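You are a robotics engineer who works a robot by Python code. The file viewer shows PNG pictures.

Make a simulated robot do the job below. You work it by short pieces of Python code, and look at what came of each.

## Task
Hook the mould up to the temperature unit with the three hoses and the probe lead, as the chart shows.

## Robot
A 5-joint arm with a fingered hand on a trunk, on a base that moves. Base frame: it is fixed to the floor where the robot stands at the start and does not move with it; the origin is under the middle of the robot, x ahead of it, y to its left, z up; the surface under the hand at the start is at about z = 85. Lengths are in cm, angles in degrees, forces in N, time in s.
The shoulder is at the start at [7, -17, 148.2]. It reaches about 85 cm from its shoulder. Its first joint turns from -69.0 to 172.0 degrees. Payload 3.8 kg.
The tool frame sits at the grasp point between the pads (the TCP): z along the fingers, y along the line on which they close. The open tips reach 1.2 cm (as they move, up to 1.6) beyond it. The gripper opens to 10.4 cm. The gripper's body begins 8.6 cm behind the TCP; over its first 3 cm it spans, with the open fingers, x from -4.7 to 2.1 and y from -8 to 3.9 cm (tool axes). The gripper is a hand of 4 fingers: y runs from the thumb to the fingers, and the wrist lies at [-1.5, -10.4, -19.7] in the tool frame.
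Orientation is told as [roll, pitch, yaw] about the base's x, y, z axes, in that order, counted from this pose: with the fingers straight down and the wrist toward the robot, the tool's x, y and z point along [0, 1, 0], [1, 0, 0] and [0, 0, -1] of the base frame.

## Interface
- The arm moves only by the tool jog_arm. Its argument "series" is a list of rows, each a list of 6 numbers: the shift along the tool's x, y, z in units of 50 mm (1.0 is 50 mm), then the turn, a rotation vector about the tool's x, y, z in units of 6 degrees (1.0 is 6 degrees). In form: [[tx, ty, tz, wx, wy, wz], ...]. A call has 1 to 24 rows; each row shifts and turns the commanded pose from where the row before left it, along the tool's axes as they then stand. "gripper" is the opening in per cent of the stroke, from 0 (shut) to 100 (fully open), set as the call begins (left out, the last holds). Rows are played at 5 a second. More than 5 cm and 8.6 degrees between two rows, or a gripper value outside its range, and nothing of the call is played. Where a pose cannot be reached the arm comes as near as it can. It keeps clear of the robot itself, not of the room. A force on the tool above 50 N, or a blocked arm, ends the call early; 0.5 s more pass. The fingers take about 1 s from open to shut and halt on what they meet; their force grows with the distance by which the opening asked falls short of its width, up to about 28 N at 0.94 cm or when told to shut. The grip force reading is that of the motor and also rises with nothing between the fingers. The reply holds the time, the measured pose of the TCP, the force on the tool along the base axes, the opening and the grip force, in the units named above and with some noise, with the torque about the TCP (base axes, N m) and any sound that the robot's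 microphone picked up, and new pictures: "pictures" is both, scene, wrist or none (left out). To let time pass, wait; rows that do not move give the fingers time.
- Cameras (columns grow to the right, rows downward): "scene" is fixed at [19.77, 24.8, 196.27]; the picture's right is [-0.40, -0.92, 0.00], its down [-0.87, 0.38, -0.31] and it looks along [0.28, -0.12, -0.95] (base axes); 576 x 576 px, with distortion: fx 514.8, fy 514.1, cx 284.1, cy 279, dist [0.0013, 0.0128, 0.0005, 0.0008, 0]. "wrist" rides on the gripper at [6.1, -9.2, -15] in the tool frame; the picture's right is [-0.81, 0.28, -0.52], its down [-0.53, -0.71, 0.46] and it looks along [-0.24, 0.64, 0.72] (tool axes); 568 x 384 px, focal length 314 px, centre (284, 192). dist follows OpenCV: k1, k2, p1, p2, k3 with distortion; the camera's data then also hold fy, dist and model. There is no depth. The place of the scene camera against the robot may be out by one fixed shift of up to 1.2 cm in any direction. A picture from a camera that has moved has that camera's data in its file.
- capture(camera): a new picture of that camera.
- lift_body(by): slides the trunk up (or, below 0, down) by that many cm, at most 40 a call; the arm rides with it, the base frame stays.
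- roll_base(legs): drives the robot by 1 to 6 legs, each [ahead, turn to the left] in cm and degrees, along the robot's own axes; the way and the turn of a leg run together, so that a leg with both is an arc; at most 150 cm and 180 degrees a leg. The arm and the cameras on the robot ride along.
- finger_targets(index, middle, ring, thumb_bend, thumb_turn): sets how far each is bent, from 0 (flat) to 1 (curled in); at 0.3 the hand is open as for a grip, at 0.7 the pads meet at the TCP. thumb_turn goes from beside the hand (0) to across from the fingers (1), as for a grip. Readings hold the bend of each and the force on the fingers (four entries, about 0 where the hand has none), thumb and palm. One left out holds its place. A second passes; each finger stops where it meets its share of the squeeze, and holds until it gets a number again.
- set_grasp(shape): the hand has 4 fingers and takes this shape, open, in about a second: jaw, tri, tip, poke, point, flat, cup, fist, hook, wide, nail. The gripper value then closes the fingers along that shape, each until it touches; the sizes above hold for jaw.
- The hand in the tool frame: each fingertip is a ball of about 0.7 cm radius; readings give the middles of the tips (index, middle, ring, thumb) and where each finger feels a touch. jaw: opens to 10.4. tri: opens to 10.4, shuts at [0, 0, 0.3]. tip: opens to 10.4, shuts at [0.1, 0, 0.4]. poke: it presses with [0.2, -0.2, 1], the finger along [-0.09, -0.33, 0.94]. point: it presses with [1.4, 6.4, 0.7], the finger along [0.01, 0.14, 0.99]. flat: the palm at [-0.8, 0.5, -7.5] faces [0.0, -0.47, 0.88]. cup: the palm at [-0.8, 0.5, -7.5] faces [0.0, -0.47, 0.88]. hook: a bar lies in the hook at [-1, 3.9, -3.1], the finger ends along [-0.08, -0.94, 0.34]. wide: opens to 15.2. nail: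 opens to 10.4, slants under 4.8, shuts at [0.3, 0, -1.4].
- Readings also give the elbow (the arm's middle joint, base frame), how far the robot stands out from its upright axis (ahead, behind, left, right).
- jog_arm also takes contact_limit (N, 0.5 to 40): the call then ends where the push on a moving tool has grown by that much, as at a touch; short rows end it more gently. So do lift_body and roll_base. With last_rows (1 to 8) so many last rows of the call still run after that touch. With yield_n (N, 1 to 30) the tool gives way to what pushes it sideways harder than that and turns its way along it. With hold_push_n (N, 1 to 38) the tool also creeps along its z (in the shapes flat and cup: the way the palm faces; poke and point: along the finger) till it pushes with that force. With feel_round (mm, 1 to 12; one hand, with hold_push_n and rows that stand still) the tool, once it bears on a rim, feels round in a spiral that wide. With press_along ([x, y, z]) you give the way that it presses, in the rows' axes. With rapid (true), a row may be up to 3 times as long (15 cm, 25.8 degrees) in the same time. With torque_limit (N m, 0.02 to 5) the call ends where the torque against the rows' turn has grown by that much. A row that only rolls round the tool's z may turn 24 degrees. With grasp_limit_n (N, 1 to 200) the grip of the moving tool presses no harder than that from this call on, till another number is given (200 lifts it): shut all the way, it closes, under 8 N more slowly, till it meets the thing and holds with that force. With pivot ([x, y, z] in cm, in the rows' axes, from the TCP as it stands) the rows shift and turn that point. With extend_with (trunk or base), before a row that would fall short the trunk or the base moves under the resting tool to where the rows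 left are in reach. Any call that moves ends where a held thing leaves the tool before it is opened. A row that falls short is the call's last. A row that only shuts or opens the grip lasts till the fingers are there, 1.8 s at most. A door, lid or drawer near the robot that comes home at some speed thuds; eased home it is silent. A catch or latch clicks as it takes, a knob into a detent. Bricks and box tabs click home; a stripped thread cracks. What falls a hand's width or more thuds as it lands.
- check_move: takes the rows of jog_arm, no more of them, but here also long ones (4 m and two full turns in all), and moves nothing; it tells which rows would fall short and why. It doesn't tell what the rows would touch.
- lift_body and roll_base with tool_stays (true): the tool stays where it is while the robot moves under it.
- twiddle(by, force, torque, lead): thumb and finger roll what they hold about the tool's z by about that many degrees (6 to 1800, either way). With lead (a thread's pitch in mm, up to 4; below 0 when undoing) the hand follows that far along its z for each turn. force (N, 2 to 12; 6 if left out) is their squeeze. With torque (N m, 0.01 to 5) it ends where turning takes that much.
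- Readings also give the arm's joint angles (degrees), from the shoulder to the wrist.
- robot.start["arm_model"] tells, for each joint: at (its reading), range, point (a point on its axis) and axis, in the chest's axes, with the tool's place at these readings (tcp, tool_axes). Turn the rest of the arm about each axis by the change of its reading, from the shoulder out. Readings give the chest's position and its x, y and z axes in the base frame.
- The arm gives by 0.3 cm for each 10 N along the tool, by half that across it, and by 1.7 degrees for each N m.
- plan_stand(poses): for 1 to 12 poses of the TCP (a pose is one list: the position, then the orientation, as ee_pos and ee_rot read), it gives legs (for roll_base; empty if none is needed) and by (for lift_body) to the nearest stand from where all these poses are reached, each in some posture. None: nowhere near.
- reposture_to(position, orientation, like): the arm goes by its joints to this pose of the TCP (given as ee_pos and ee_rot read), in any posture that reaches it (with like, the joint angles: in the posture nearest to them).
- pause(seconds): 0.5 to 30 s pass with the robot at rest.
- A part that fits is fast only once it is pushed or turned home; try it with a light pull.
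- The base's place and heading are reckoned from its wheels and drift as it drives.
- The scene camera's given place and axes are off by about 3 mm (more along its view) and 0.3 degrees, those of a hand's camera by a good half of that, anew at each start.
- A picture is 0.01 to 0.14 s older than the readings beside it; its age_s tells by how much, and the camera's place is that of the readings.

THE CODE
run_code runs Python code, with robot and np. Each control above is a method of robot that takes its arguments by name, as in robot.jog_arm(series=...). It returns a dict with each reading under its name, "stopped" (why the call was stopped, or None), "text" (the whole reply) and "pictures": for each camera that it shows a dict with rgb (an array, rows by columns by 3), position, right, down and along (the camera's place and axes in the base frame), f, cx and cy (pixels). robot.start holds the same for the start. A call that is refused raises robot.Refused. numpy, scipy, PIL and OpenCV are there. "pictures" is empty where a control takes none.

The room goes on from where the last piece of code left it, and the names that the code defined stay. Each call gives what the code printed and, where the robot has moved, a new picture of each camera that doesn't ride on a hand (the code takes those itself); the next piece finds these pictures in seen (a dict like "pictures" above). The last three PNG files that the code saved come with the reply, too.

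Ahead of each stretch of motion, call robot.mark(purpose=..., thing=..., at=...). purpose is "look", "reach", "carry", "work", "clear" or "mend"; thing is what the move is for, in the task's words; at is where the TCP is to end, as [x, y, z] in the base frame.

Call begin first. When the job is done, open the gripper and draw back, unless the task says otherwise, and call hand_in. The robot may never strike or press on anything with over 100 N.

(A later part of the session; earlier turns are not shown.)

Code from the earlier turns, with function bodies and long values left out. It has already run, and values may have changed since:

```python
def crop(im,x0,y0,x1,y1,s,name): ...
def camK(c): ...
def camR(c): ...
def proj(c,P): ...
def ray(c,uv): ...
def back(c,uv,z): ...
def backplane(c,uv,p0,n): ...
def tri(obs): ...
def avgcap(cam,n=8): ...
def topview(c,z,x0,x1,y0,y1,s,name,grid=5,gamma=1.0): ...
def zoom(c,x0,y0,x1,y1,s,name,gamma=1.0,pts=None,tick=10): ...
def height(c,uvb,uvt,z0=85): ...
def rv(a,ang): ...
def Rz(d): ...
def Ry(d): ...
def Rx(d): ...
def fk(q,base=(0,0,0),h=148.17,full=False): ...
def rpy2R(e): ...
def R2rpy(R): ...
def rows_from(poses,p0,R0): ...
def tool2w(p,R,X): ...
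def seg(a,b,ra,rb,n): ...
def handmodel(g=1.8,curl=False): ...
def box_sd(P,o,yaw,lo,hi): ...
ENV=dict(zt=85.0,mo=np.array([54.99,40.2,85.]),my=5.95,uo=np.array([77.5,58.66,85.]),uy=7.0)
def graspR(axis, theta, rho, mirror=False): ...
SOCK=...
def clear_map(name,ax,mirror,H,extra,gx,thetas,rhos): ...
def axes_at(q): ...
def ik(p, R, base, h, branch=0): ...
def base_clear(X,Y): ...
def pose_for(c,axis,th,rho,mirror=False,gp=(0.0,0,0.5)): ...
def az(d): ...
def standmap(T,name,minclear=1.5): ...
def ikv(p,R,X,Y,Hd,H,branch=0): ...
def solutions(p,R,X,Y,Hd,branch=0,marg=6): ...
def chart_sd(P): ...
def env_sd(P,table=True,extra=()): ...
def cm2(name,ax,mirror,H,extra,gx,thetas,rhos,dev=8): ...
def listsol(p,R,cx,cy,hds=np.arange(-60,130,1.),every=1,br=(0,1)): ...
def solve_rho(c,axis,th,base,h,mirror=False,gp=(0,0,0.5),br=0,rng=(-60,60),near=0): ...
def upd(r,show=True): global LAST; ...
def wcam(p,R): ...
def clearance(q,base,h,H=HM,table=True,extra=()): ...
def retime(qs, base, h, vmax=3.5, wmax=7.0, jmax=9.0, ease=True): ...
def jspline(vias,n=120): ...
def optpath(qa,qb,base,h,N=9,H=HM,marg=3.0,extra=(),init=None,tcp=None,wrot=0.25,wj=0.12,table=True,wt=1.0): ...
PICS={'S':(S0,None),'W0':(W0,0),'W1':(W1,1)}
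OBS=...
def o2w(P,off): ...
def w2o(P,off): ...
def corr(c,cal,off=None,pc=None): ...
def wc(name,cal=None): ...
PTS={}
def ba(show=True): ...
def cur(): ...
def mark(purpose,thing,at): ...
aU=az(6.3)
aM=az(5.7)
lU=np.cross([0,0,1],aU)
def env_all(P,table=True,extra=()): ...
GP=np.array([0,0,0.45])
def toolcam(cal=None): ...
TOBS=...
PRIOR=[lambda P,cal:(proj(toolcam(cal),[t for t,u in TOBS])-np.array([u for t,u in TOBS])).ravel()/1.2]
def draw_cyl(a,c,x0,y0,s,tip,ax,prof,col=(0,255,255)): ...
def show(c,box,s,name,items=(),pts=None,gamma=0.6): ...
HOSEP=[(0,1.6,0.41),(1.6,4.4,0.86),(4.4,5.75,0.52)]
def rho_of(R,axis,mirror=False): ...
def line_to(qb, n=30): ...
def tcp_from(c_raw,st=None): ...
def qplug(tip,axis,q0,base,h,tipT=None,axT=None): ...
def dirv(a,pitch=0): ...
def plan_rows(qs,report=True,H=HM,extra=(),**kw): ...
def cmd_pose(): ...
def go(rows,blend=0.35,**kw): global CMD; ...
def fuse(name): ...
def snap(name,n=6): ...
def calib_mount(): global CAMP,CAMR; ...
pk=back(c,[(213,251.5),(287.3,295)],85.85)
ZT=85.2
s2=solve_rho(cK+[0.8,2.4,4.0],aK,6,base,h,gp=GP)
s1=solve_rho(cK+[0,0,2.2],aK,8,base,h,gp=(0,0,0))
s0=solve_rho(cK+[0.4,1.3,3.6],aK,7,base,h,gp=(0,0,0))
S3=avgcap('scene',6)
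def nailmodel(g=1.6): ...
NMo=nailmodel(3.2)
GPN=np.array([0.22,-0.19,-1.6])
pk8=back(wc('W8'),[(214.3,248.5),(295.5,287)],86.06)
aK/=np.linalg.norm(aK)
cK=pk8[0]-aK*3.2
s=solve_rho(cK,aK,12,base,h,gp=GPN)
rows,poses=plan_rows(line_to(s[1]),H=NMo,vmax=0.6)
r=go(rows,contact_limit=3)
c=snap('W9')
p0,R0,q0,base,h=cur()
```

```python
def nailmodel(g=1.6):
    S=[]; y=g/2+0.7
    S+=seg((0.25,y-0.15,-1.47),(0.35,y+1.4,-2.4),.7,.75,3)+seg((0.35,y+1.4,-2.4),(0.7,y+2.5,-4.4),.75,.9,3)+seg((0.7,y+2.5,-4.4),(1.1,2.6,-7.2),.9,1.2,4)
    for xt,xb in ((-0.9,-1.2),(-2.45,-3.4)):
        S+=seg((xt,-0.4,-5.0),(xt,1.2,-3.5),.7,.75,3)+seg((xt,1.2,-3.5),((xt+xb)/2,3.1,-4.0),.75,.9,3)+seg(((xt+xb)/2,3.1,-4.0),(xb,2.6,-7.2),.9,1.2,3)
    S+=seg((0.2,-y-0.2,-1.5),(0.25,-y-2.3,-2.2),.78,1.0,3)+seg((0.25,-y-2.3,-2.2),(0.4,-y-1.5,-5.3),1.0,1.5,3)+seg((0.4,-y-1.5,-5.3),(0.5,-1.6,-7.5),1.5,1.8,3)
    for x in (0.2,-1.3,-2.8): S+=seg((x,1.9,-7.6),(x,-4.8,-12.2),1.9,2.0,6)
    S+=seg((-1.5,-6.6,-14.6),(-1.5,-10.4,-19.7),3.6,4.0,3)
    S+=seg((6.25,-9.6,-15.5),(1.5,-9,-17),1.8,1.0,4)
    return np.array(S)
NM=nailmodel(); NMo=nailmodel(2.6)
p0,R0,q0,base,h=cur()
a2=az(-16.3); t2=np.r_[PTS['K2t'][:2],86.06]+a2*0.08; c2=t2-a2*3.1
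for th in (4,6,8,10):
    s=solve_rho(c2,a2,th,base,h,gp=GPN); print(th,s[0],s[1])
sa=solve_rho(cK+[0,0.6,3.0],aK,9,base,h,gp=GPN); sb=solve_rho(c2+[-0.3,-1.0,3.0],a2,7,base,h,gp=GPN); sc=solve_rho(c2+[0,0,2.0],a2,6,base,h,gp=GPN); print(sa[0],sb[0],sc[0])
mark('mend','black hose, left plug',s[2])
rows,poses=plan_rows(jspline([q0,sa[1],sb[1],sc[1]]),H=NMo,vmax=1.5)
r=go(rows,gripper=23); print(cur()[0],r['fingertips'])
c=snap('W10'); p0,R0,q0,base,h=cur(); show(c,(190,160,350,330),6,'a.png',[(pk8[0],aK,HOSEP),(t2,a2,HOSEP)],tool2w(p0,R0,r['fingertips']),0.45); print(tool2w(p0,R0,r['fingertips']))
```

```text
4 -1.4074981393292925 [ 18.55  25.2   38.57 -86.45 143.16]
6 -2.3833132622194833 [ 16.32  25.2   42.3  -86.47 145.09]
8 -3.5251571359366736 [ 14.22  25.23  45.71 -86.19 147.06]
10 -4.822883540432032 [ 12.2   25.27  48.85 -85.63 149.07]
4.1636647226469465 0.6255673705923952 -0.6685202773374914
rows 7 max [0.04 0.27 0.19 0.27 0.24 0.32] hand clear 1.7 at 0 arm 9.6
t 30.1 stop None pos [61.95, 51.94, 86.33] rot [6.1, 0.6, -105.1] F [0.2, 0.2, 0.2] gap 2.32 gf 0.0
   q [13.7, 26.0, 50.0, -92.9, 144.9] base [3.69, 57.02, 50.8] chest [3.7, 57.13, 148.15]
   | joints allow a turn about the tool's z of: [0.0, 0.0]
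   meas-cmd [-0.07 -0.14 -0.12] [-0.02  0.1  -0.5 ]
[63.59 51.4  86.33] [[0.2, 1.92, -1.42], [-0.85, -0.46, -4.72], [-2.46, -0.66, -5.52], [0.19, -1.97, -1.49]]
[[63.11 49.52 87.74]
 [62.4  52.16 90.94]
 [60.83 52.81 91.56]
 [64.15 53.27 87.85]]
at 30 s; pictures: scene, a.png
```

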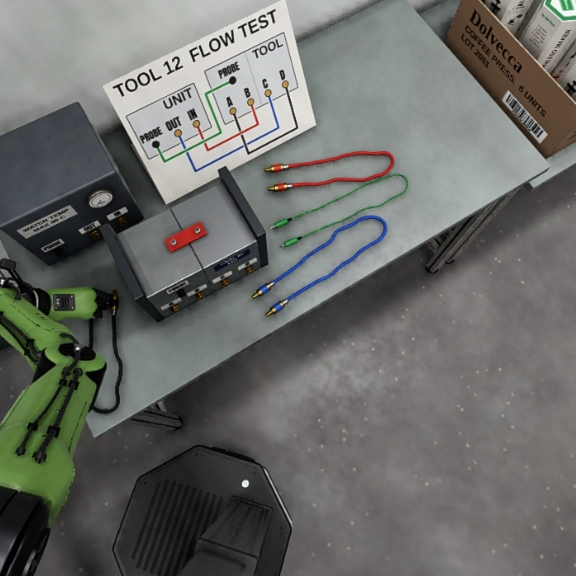

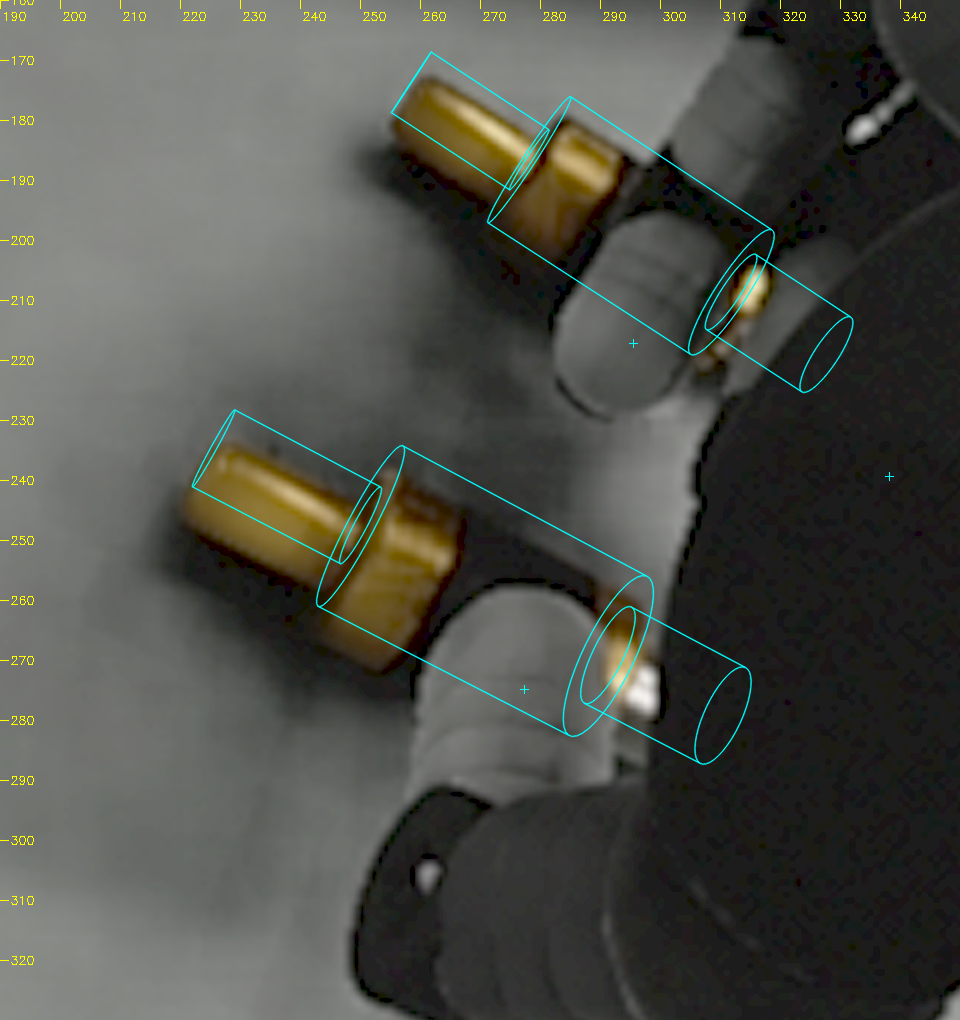

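```python
GPN=np.array([0.2,-0.04,-1.6])
pk=back(c,[(223.3,239.2),(290.5,274.3)],86.06); a2=pk[0]-pk[1]; print(pk,np.linalg.norm(a2),np.degrees(np.arctan2(a2[1],a2[0]))); a2/=np.linalg.norm(a2); t2=pk[0]
c2=t2-a2*3.1
s1=solve_rho(c2+[0,0,1.3],a2,5,base,h,gp=GPN); s=solve_rho(c2-[0,0,0.3],a2,5,base,h,gp=GPN); print(s[0],s[2])
rows,poses=plan_rows(jspline([q0,s1[1],s[1]]),H=NMo,vmax=0.5)
r=go(rows,contact_limit=3); print(cur()[0],r['finger forces'],r['fingertips'],r.get('touch'))
c=snap('W11'); p0,R0,q0,base,h=cur(); show(c,(190,160,350,330),6,'a.png',[(t2,a2,HOSEP)],tool2w(p0,R0,r['fingertips']),0.45); print(tool2w(p0,R0,r['fingertips']))
```

```text
[[66.81 51.13 86.06]
 [62.54 52.38 86.06]] 4.450850886610532 -16.367284511785844
-2.5957762712136367 [63.79 52.05 84.15]
rows 7 max [0.01 0.07 0.1  0.08 0.08 0.05] hand clear -0.3 at 6 arm 9.3
t 32.1 stop stopped in row 7: the force on the tool changed by as much as was asked; the commanded pose now lies on the row's line, as far along as the tool got pos [62.16, 52.59, 84.5] rot [5.3, 2.5, -105.8] F [-0.7, 0.0, 2.6] gap 2.37 gf 0.0
   q [17.6, 25.0, 40.8, -86.5, 144.6] base [3.69, 57.02, 50.8] chest [3.65, 57.16, 148.15]
   | touch: [-, [-1.05, 0.26, -2.41], -, -]
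   | joints allow a turn about the tool's z of: [0.0, 0.0]
   | stopped in row 7: the force on the tool changed by as much as was asked; the commanded pose now lies on the row's line, as far along as the tool got
   meas-cmd [0.01 0.   0.35] [-0.11  0.31  0.13]
[63.81 52.05 84.5 ] [0.0, 2.7, 0.0, 0.0, 0.1, 0.0] [[0.2, 1.92, -1.42], [-0.91, -0.45, -4.84], [-2.46, -0.66, -5.52], [0.19, -1.97, -1.49]] [None, [-1.05, 0.26, -2.41], None, None]
[[63.31 50.13 85.85]
 [62.58 52.66 89.25]
 [61.09 53.3  89.79]
 [64.4  53.86 86.09]]
at 32 s; pictures: scene, a.png
```

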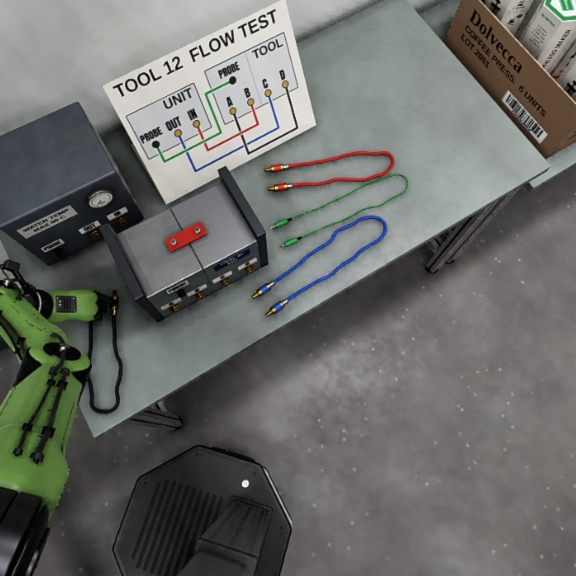

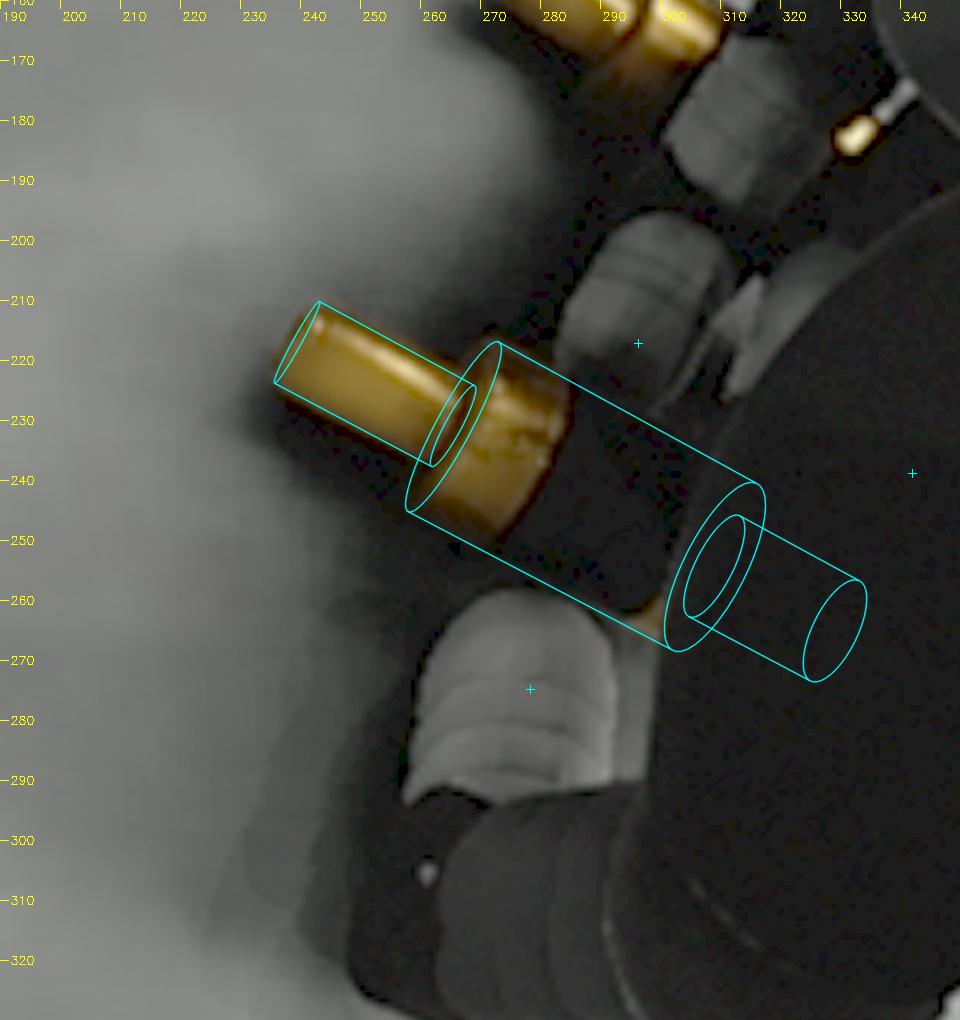

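```python
def fing(r): print('  ff',r['finger forces'],'tips',r['fingertips'][0],r['fingertips'][3],'touch',r.get('touch'),'bend',r['bend'])
mark('reach','black hose, left plug',cur()[0])
r=upd(robot.jog_arm(series=[[0,0,0,0,0,0]]*2,gripper=0,grasp_limit_n=5,hold_push_n=3)); fing(r); CMD=None
c=snap('W12'); p0,R0,q0,base,h=cur(); show(c,(190,160,350,330),6,'a.png',[(t2,a2,HOSEP)],tool2w(p0,R0,r['fingertips']),0.45); print(tool2w(p0,R0,r['fingertips']))
```

```text
t 34.1 stop None pos [62.26, 52.59, 84.35] rot [5.4, 2.7, -105.7] F [-0.4, -0.3, 3.7] gap 1.36 gf 5.0
   q [17.7, 25.0, 40.3, -86.0, 144.6] base [3.69, 57.02, 50.8] chest [3.65, 57.15, 148.16]
   | mean force: [0.54, 0.23, 3.24]
   | touch: [[0.29, 0.83, -1.39], -, -, [0.34, -0.94, -1.46]]
   | joints allow a turn about the tool's z of: [0.0, 0.0]
  ff [5.3, 0.0, 0.0, 0.0, 5.8, 0.1] tips [0.28, 1.32, -1.42] [0.29, -1.52, -1.58] touch [[0.29, 0.83, -1.39], None, None, [0.34, -0.94, -1.46]] bend [0.73, 0.99, 1.0, 0.5, 1.0]
[[63.65 50.67 85.73]
 [62.52 52.43 89.85]
 [61.02 53.2  90.52]
 [64.45 53.39 86.02]]
at 34 s; pictures: scene, a.png
```

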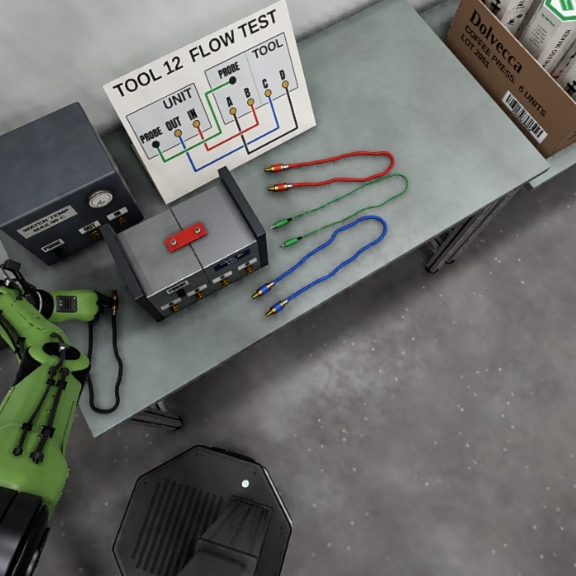

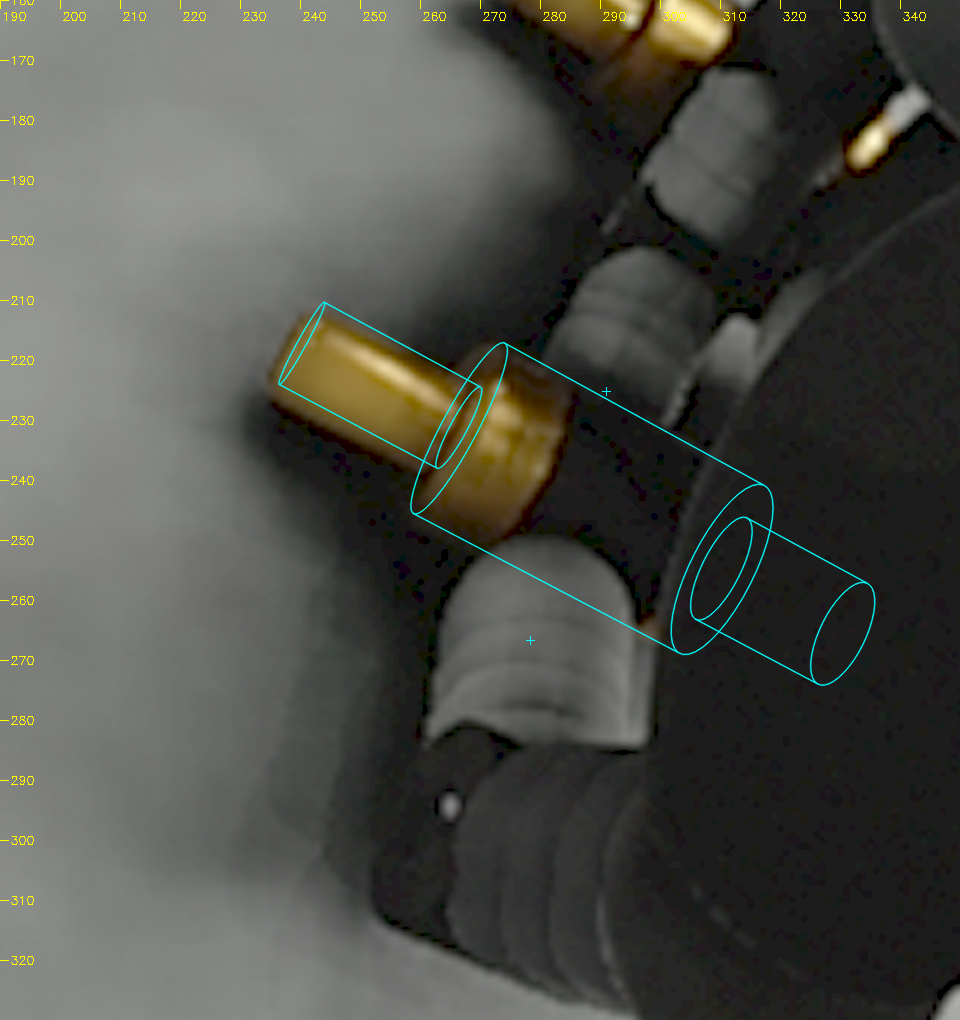

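```python
mark('carry','black hose, plug to port A',SOCK['A']-aM*1.3)
s1=solve_rho(c2+[0,0,4.0],a2,6,base,h,gp=GPN)
rows,poses=plan_rows(line_to(s1[1]),H=NM,vmax=0.8)
r=go(rows); fing(r)
c=snap('W13'); p0,R0,q0,base,h=cur(); zoom(c,190,160,350,330,6,'a.png',0.45,tool2w(p0,R0,r['fingertips']))
S3=avgcap('scene',6); zoom(S3,50,260,150,360,10,'b.png',0.5)
```

```text
rows 7 max [0.02 0.01 0.15 0.09 0.02 0.01] hand clear 0.3 at 0 arm 9.4
t 36.0 stop None pos [62.15, 52.39, 88.37] rot [5.9, -0.5, -105.5] F [0.2, 0.3, -0.4] gap 1.31 gf 4.8
   q [13.7, 26.5, 53.9, -98.1, 144.6] base [3.69, 57.02, 50.8] chest [3.71, 57.15, 148.15]
   | touch: [[0.28, 0.87, -1.38], -, -, [0.24, -0.94, -1.5]]
   | joints allow a turn about the tool's z of: [0.0, 0.0]
   meas-cmd [ 0.   -0.11 -0.08] [-0.09 -0.1  -0.17]
  ff [4.7, 0.0, 0.0, 0.1, 4.6, 0.1] tips [0.26, 1.36, -1.34] [0.29, -1.52, -1.58] touch [[0.28, 0.87, -1.38], None, None, [0.24, -0.94, -1.5]] bend [0.73, 0.99, 1.0, 0.5, 1.0]
at 36 s; pictures: scene, a.png, b.png
```

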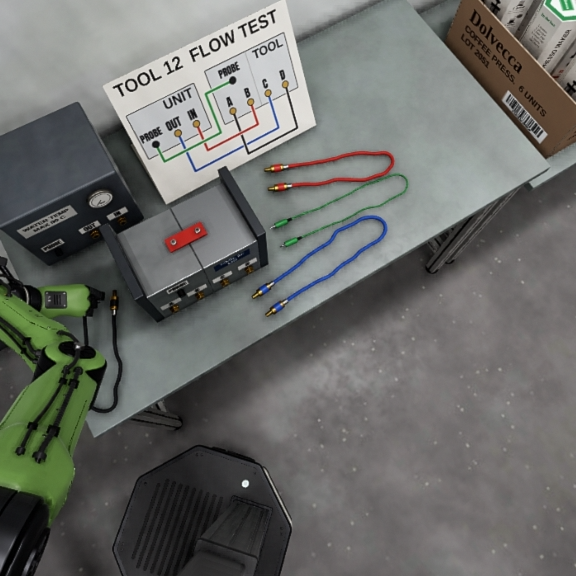

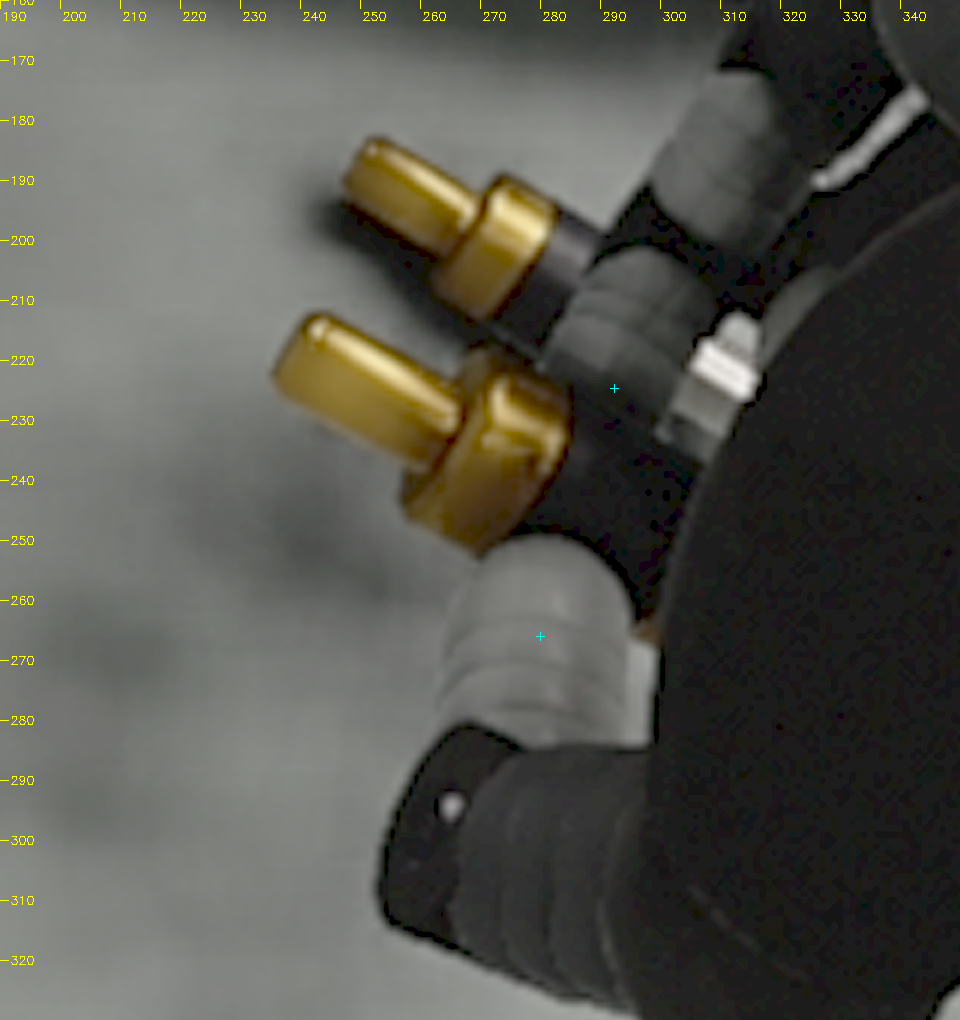

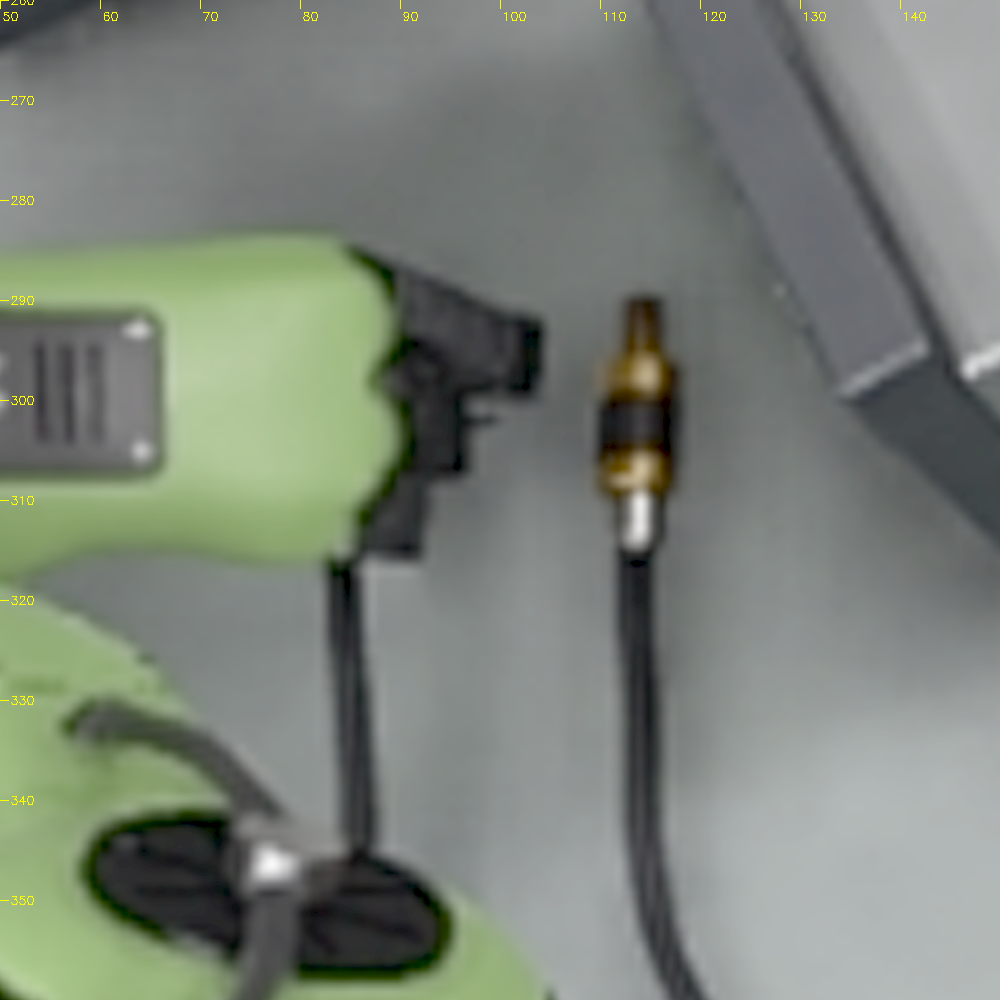

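```python
def tcpw(name):
    c,st=PICS[name]; return tcp_from(c,st)
def hold_from_table(name,uvt,uvr,zax):
    c=wc(name); pk=back(c,[uvt,uvr],zax); a=pk[0]-pk[1]; a/=np.linalg.norm(a); p,R=tcpw(name)
    return dict(tip=R.T@(pk[0]-p),ax=R.T@a)
HOLD=hold_from_table('W12',(238.6,218.2),(262.8,232.2),86.06); print(HOLD, HOLD['tip']-HOLD['ax']*(HOLD['tip'][0]-0.28)/HOLD['ax'][0])
def showhold(name,box=(200,170,340,300),s=7,out='a.png',prof=None,pts=None):
    p,R=tcpw(name); show(wc(name),box,s,out,[(p+R@HOLD['tip'],R@HOLD['ax'],prof or HOSEP)],pts,0.5)
showhold('W13')
p0,R0,q0,base,h=cur()
for k in 'ABCD': SOCK[k][2]=91.4
q2=qplug([56,48,95],dirv(-10,4),q0,base,h)
q3=qplug([49,37,95],dirv(2,7),q2,base,h)
for q in (q2,q3): print(q,clearance(q,base,h,NM))
rows,poses=plan_rows(jspline([q0,q2,q3]),H=NM,vmax=2.0,wmax=5)
print(np.array([p for p,R in poses]).round(1).tolist())
```

```text
{'tip': array([ 3.26, -0.16, -1.37]), 'ax': array([1.  , 0.04, 0.09])} [ 0.28 -0.26 -1.64]
[ -13.45   27.52   96.84 -113.    150.21] (np.float64(4.257231893342631), np.float64(15.09925608258532))
[-42.83  35.73 110.45 -95.49 158.2 ] (np.float64(7.870911757758554), np.float64(14.422625159092721))
rows 16 max [0.28 0.35 0.29 0.11 0.14 0.34] hand clear 3.9 at 8 arm 10.4
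[[63.3, 52.2, 89.1], [62.4, 52.6, 90.5], [60.9, 52.6, 91.7], [59.2, 52.1, 92.5], [57.5, 51.4, 92.9], [55.9, 50.4, 93.1], [54.4, 49.3, 93.2], [52.9, 48.1, 93.1], [51.6, 46.7, 93.1], [50.4, 45.2, 93.1], [49.5, 43.5, 93.0], [48.7, 41.8, 93.1], [47.9, 40.1, 93.0], [47.1, 38.3, 93.0], [46.4, 37.1, 93.0], [46.1, 36.6, 93.0]]
at 36 s; pictures: a.png
```

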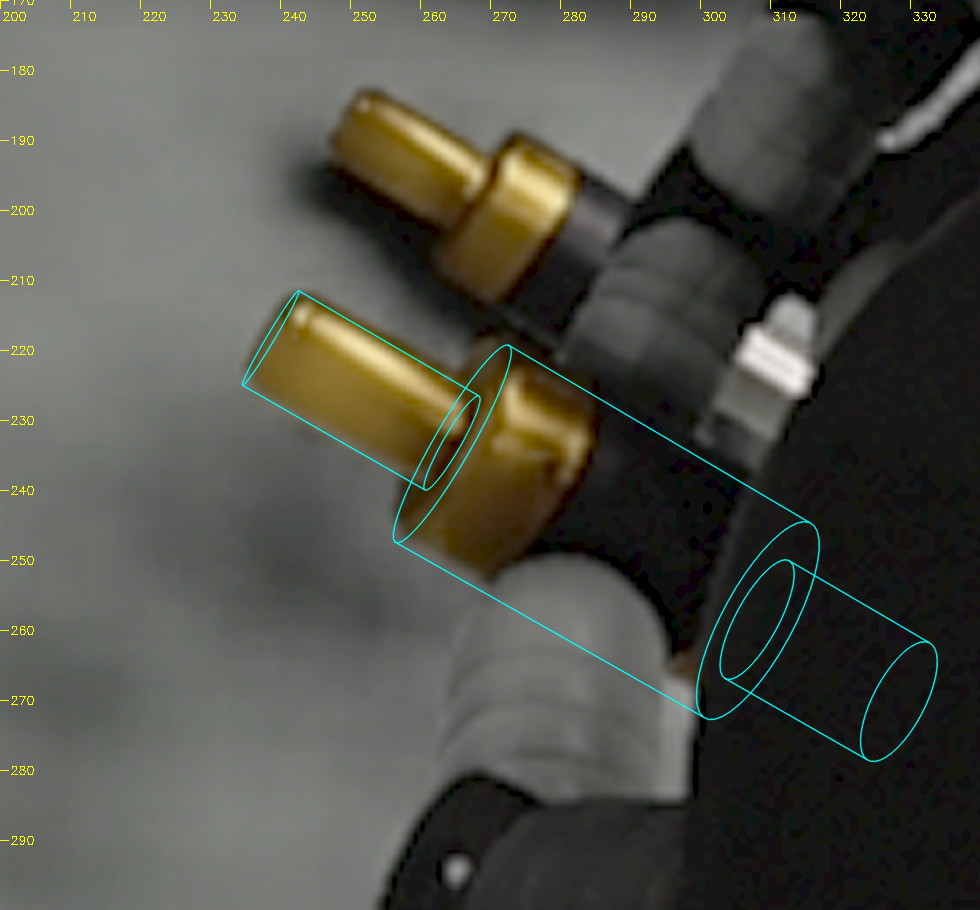

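```python
def los_shift(X,d):
    o=toolcam()['position']; v=(X-o)/np.linalg.norm(X-o); return X+v*d
HOLD['tip']=los_shift(HOLD['tip'],0.25); print(HOLD)
q2=qplug([56,48,94],dirv(-8,6),q0,base,h); print(q2)
rows,poses=plan_rows(jspline([q0,q2,q3]),H=NM,vmax=2.0,wmax=5)
r=go(rows); fing(r)
c=snap('W14'); S2=avgcap('scene',6)
showhold('W14',(90,20,370,300),4,pts=[SOCK[k] for k in ('A','B','C','D','MP')])
```

```text
{'tip': array([ 3.22, -0.02, -1.16]), 'ax': array([1.  , 0.04, 0.09])}
[ -16.21   27.73   98.25 -107.29  151.4 ]
rows 16 max [0.3  0.36 0.25 0.2  0.24 0.32] hand clear 3.7 at 8 arm 10.4
t 39.7 stop None pos [44.61, 36.99, 93.05] rot [12.2, -2.7, -85.8] F [-0.2, -0.8, -0.4] gap 1.26 gf 4.8
   q [-42.6, 35.6, 110.5, -95.9, 158.3] base [3.69, 57.02, 50.8] chest [3.7, 57.14, 148.15]
   | touch: [[0.26, 0.8, -1.43], -, -, [0.21, -0.92, -1.48]]
   | joints allow a turn about the tool's z of: [0.0, 0.0]
   meas-cmd [-0.06  0.11  0.07] [ 0.02 -0.01  0.29]
  ff [4.6, 0.0, 0.0, 0.1, 4.6, 0.0] tips [0.27, 1.33, -1.31] [0.21, -1.53, -1.49] touch [[0.26, 0.8, -1.43], None, None, [0.21, -0.92, -1.48]] bend [0.73, 0.99, 1.0, 0.5, 1.0]
at 40 s; pictures: scene, a.png
```

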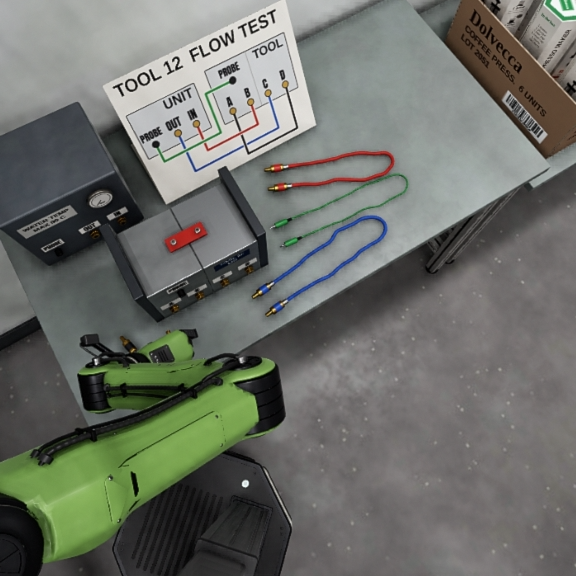

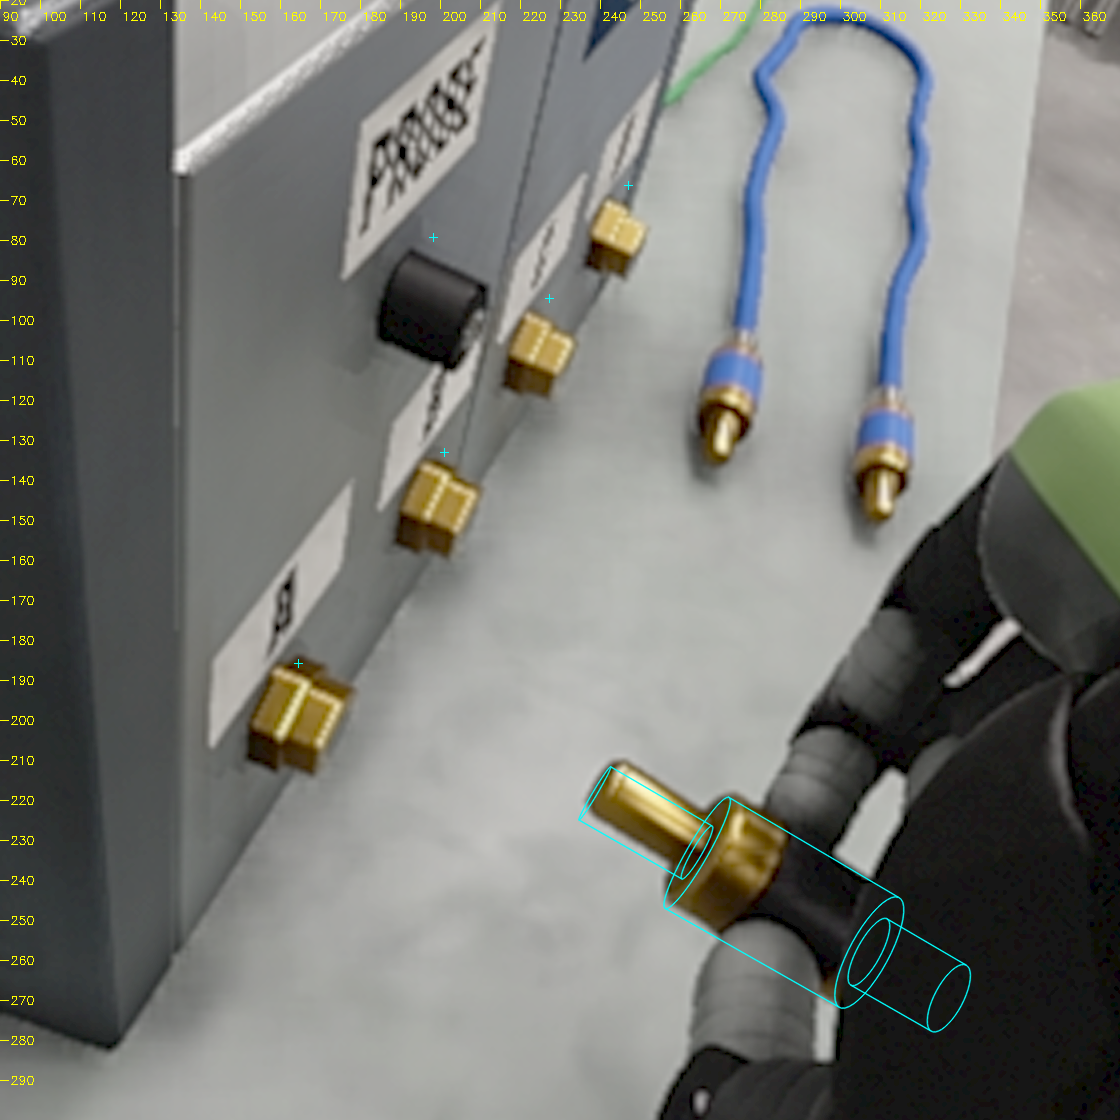

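```python
zoom(c,125,120,225,225,10,'a.png',0.8)
zoom(c,165,15,275,130,9,'b.png',0.8)
S0b=avgcap('scene',16); zoom(S0b,150,250,265,325,12,'c.png',0.7,tick=5)
```

```text
at 40 s; pictures: a.png, b.png, c.png
```

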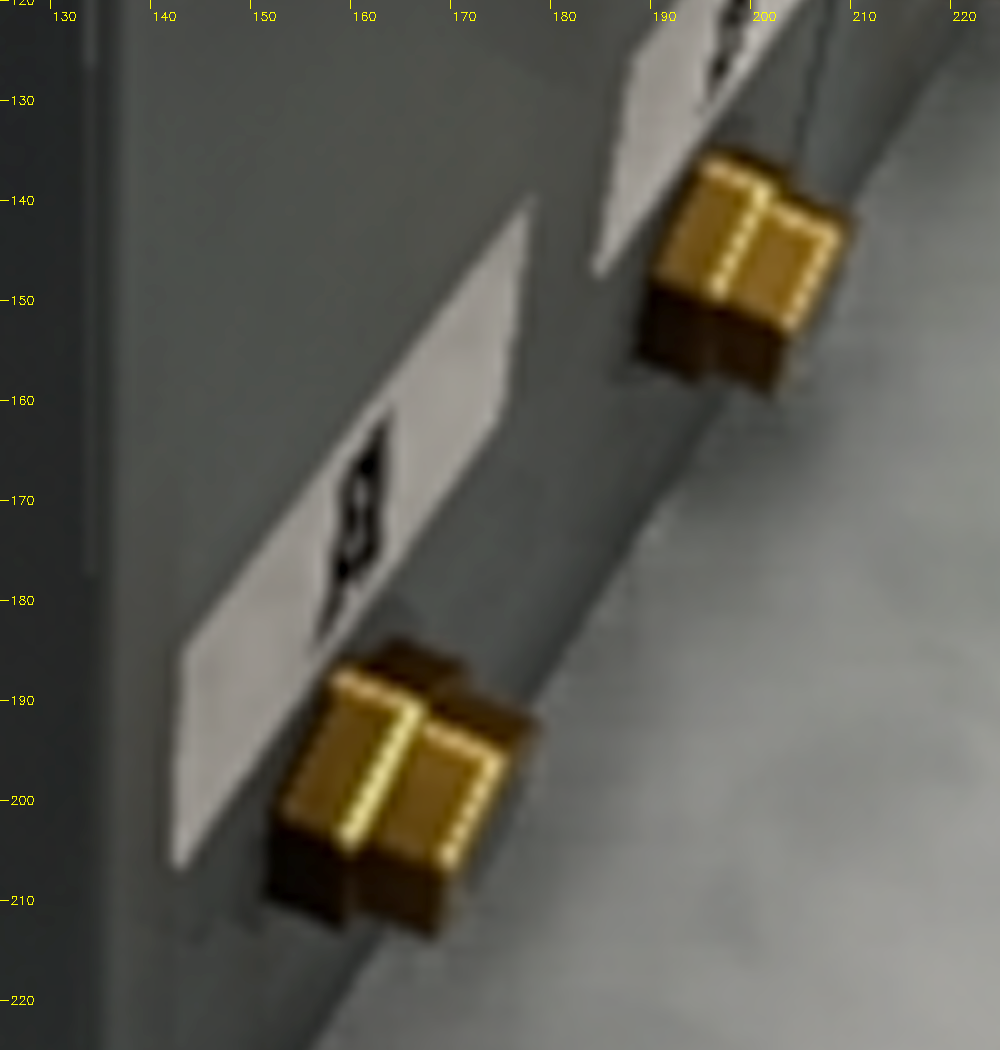

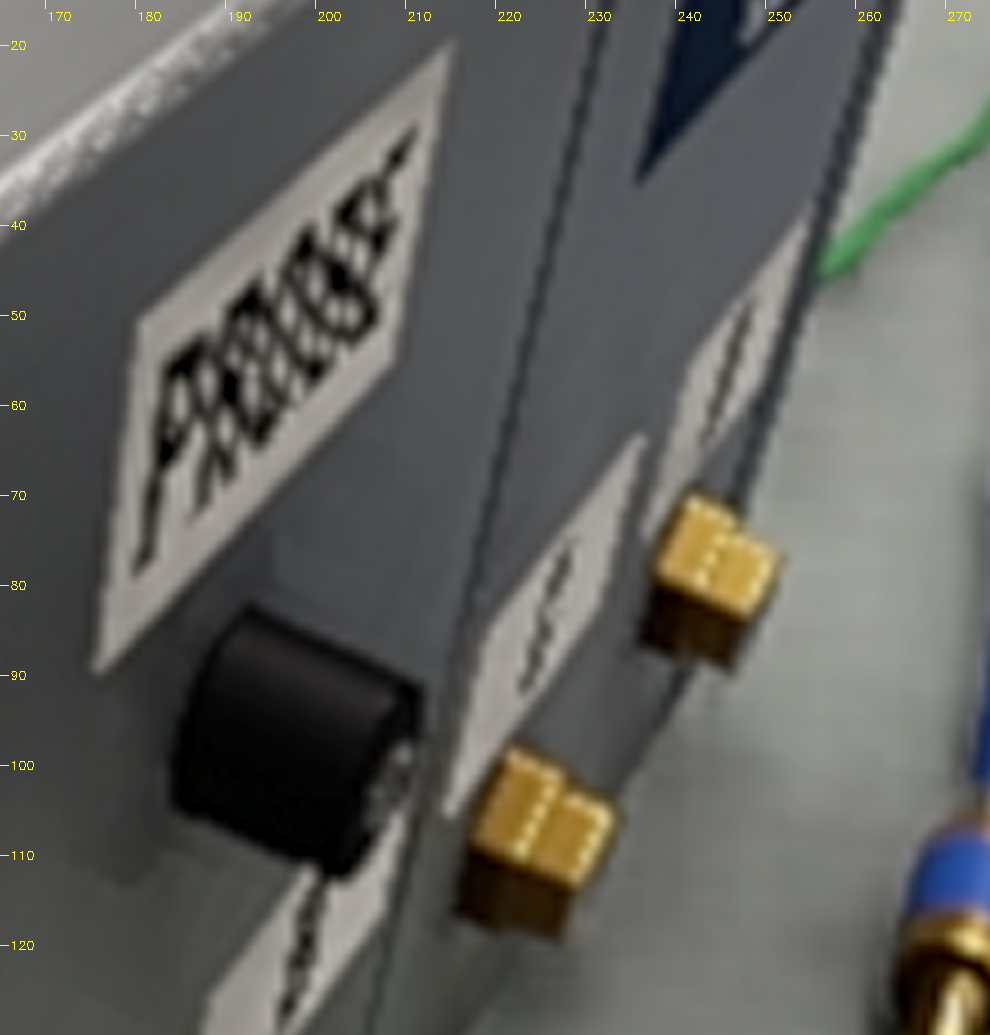

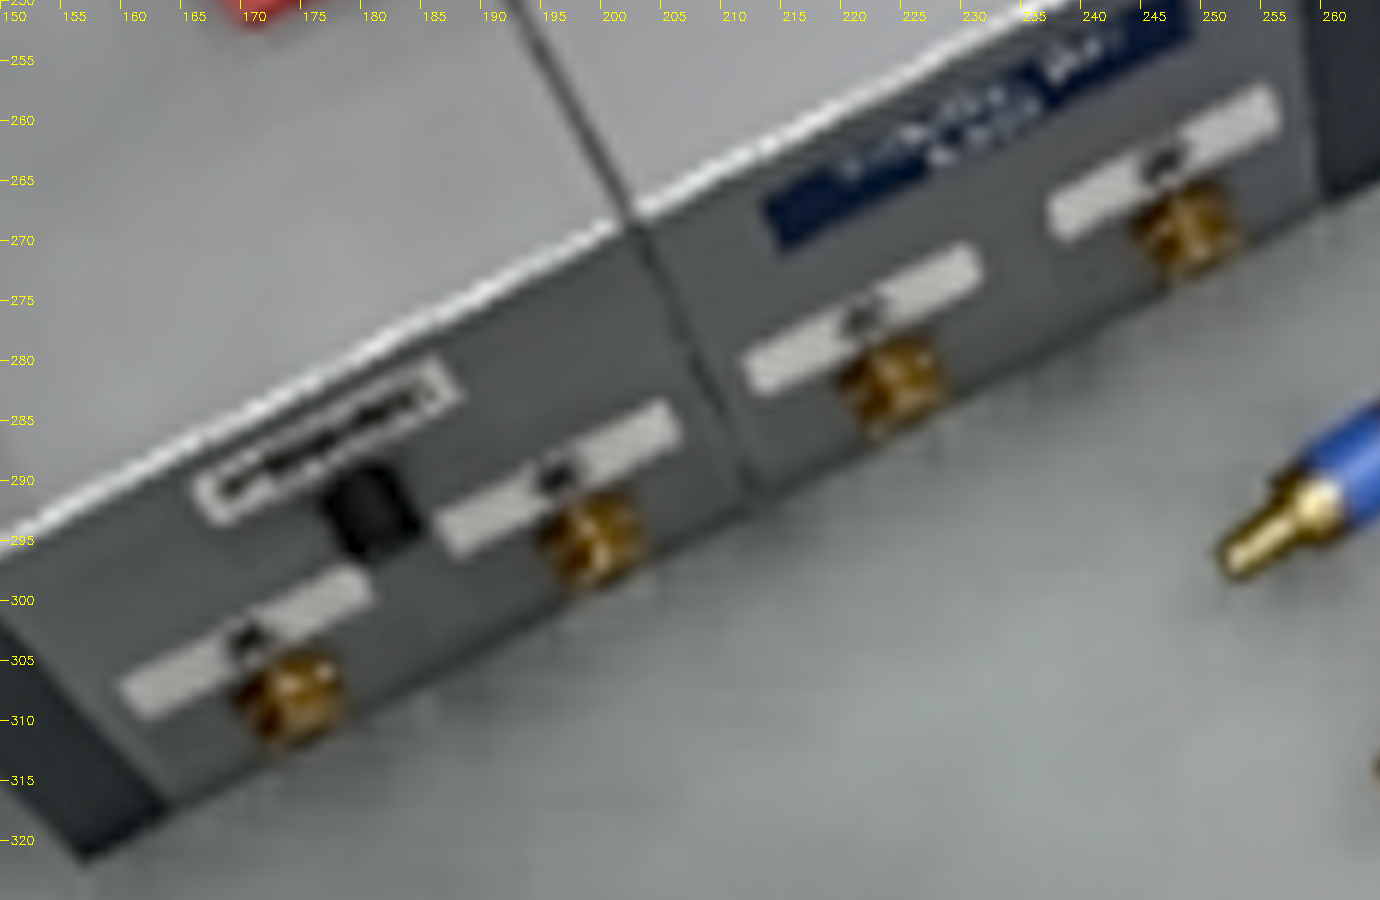

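```python
OBS['S'].update({'Atl':(159.8,306.8),'Abl':(162.2,310.2),'Atr':(179.2,296.8),'Abr':(181.5,300.0),'Btl':(186,293.2),'Bbl':(187.8,296.7),'Btr':(205.3,283.1),'Bbr':(207.1,286.5),
'Ctl':(211.8,279.8),'Cbl':(213.2,283.2),'Ctr':(230.8,269.9),'Cbr':(232.2,273.4),'Dtl':(237.1,266.9),'Dbl':(238.2,270.4),'Dtr':(255.8,256.8),'Dbr':(256.9,260.5),
'MPtl':(165.7,290.6),'MPbl':(168.1,294.1),'MPtr':(186.7,279.7),'MPbr':(188.8,283.2),'npl':(215,271.4),'Lfb':(157.1,322.2),'B1t':(252.5,297.3)})
OBS['W14']={'Atl':(143.1,185.5),'Abl':(142.4,207.8),'Atr':(178.6,138.8),'Abr':(175.2,161.5),'Btl':(188.1,125.8),'Bbl':(184.4,148.6),
'MPtl':(180.4,50.3),'MPbl':(175.2,90.8),'MPtr':(215.7,18.7),'MPbr':(208.9,55.2),'Ctl':(218.8,84.4),'Cbl':(214.2,106.8),'Ctr':(236.8,62.4),'Cbr':(232,81.7),'Dtl':(241.7,55.9),'Dtr':(254.8,38),'npl':(235.8,35.9),'Lfb':(118.5,282.5),'B1t':(269.3,134.3),'B2t':(309.5,148.3)}
TOBS+=[((0.27,1.33,-1.35),(291,222.5))][:0]
PRIOR=[PRIOR[0],lambda P,cal:[(P[k][2]-86.0)/0.12 for k in ('K2t','B1t','B2t','R1t','R2t')]+[(P[k][2]-85.15)/0.15 for k in ('Lbb','Lfb')]]
calib_mount(); ba()
for n in sorted(PTS): print(n,PTS[n],end=' | ')
print()
for k in ('IN','OUT','UP'):
    b=(PTS[k+'bl']+PTS[k+'br'])/2; d=PTS[k]-b; print(k,d@aU,d@lU,d[2],'label w,h',np.linalg.norm(PTS[k+'bl']-PTS[k+'br']),PTS[k+'tl'][2]-PTS[k+'bl'][2])
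```

```text
mount [  6.29  -9.09 -15.  ] [0.07 0.07 0.07]
scene [ 0.59  0.39  0.56 -0.07 -0.06 -0.  ] wrist [ 0.22  0.07 -0.32 -0.02 -0.11  0.05] off {0: array([0., 0., 0.]), 1: array([ 1.29, -0.72, -0.78])}
S rms 0.2 {'K2c': [-0.3, 1.1]}
W0 rms 0.45 {'chk': [1.0, -0.5], 'chr': [-1.2, 0.5]}
W1 rms 0.22 {}
W2 rms 0.2 {}
W5 rms 0.33 {}
W14 rms 0.12 {}
Abl [54.47 36.82 91.26] | Abr [54.96 32.37 91.2 ] | Atl [54.52 36.77 93.43] | Atr [54.95 32.39 93.49] | B1t [51.08 18.13 85.94] | B2t [46.18 16.97 85.94] | Bbl [55.1  30.9  91.23] | Btl [55.15 30.84 93.43] | Cbl [55.75 24.91 91.17] | Cbr [56.18 20.38 91.26] | Ctl [55.8  24.9  93.45] | Ctr [56.23 20.45 93.37] | Dtl [56.37 18.98 93.36] | Dtr [56.88 14.5  93.36] | IN [76.79 38.33 91.34] | INbl [77.73 40.64 92.74] | INbr [78.23 36.12 92.67] | INtl [77.85 40.62 94.9 ] | INtr [78.37 36.14 94.95] | K1c [62.33 46.51 85.86] | K1t [65.11 45.7  86.07] | K2c [63.39 51.49 86.29] | K2t [66.54 50.63 86.04] | Lbb [71.11 41.16 85.19] | Lbi [ 71.37  39.25 103.25] | Lbo [ 71.27  40.92 103.15] | Lfb [54.38 39.43 85.21] | Lfi [ 54.58  37.73 103.42] | Lfo [ 54.4   39.45 103.35] | MPbl [54.79 33.85 98.16] | MPbr [55.27 29.32 98.13] | MPtl [ 54.79  33.82 100.42] | MPtr [ 55.27  29.33 100.39] | OUT [76.07 44.76 91.3 ] | OUTbl [77.03 47.06 92.69] | OUTbr [77.57 42.54 92.65] | OUTtl [77.07 47.06 95.  ] | OUTtr [77.63 42.54 94.94] | R1c [73.39  1.55 86.63] | R1f [73.06 -0.94 86.18] | R1t [74.5   4.56 86.  ] | R2c [78.41  0.33 86.61] | R2f [78.09 -2.18 86.3 ] | R2t [79.66  3.38 85.98] | UP [75.09 53.08 91.43] | UPbl [76.08 55.46 92.74] | UPbr [76.55 50.98 92.78] | UPtl [76.   55.43 95.13] | UPtr [76.62 50.99 95.  ] | bolt [66.2  41.27 88.12] | chb [83.89 18.87 89.07] | chk [82.27 -6.3  93.83] | chl [80.46 28.03 85.55] | chr [ 86.5 -13.6  85.4] | npl [55.83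 23.64 97.19] | 
IN -1.183381872414823 0.08464337647407777 -1.3604126632522622 label w,h 4.5499907843463 2.1574911003169035
OUT -1.224751816576714 0.09549076951983125 -1.3714280059139838 label w,h 4.556630434271467 2.31376993447077
UP -1.2314594872972455 -0.003770267316845268 -1.3286081758634225 label w,h 4.502098635937407 2.3916679237292726
at 40 s; pictures: none, as the robot has not moved
```

```python
aM=az(5.95); lM=np.cross([0,0,1],aM); aU=az(6.4); lU=np.cross([0,0,1],aU)
def socks():
    for k in ('IN','OUT','UP'): SOCK[k]=PTS[k].copy()
    for k in ('A','B','C','D','MP'):
        es=[]
        for sfx,dl,dz in (('tl',2.25,2.25),('bl',2.25,0),('tr',-2.25,2.25),('br',-2.25,0)):
            if k+sfx in PTS: es.append(PTS[k+sfx]-lM*dl-np.array([0,0,dz]))
        SOCK[k]=np.mean(es,0)-aM*1.22-np.array([0,0,1.37])
    ENV.update(mo=np.r_[((PTS['Lfo']+PTS['Lfb'])/2)[:2],ZT],my=5.5,bf=0.0,uo=np.r_[(PTS['UP']+aU*1.25+lU*4.4)[:2],ZT],uy=6.4)
socks(); print(SOCK)
c=wc('W14')
for k,uv in (('A',(173.6,203.1)),('B',(206.4,151)),('C',(230.6,112.7)),('D',(249.3,83.3)),('MP',(208.3,102.4))): print(k,proj(c,SOCK[k])[0]-uv)
SP=[(0,0.62,0.82),(0.62,1.25,0.95)]
show(c,(140,60,290,260),6,'a.png',[(SOCK[k],-aM,SP) for k in ('A','B','C','D','MP')],gamma=0.8)
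zoom(c,225,195,315,275,12,'b.png',0.6,tick=5)
```

```text
{'UP': array([75.09, 53.08, 91.43]), 'OUT': array([76.07, 44.76, 91.3 ]), 'IN': array([76.79, 38.33, 91.34]), 'A': array([53.51, 34.46, 89.85]), 'B': array([54.15, 28.5 , 89.83]), 'C': array([54.78, 22.53, 89.82]), 'D': array([55.41, 16.61, 89.74]), 'MP': array([53.82, 31.45, 96.78])}
A [ 1.92 -1.15]
B [ 1.8  -1.61]
C [ 1.54 -1.71]
D [ 0.68 -0.86]
MP [ 1.31 -2.31]
at 40 s; pictures: a.png, b.png
```

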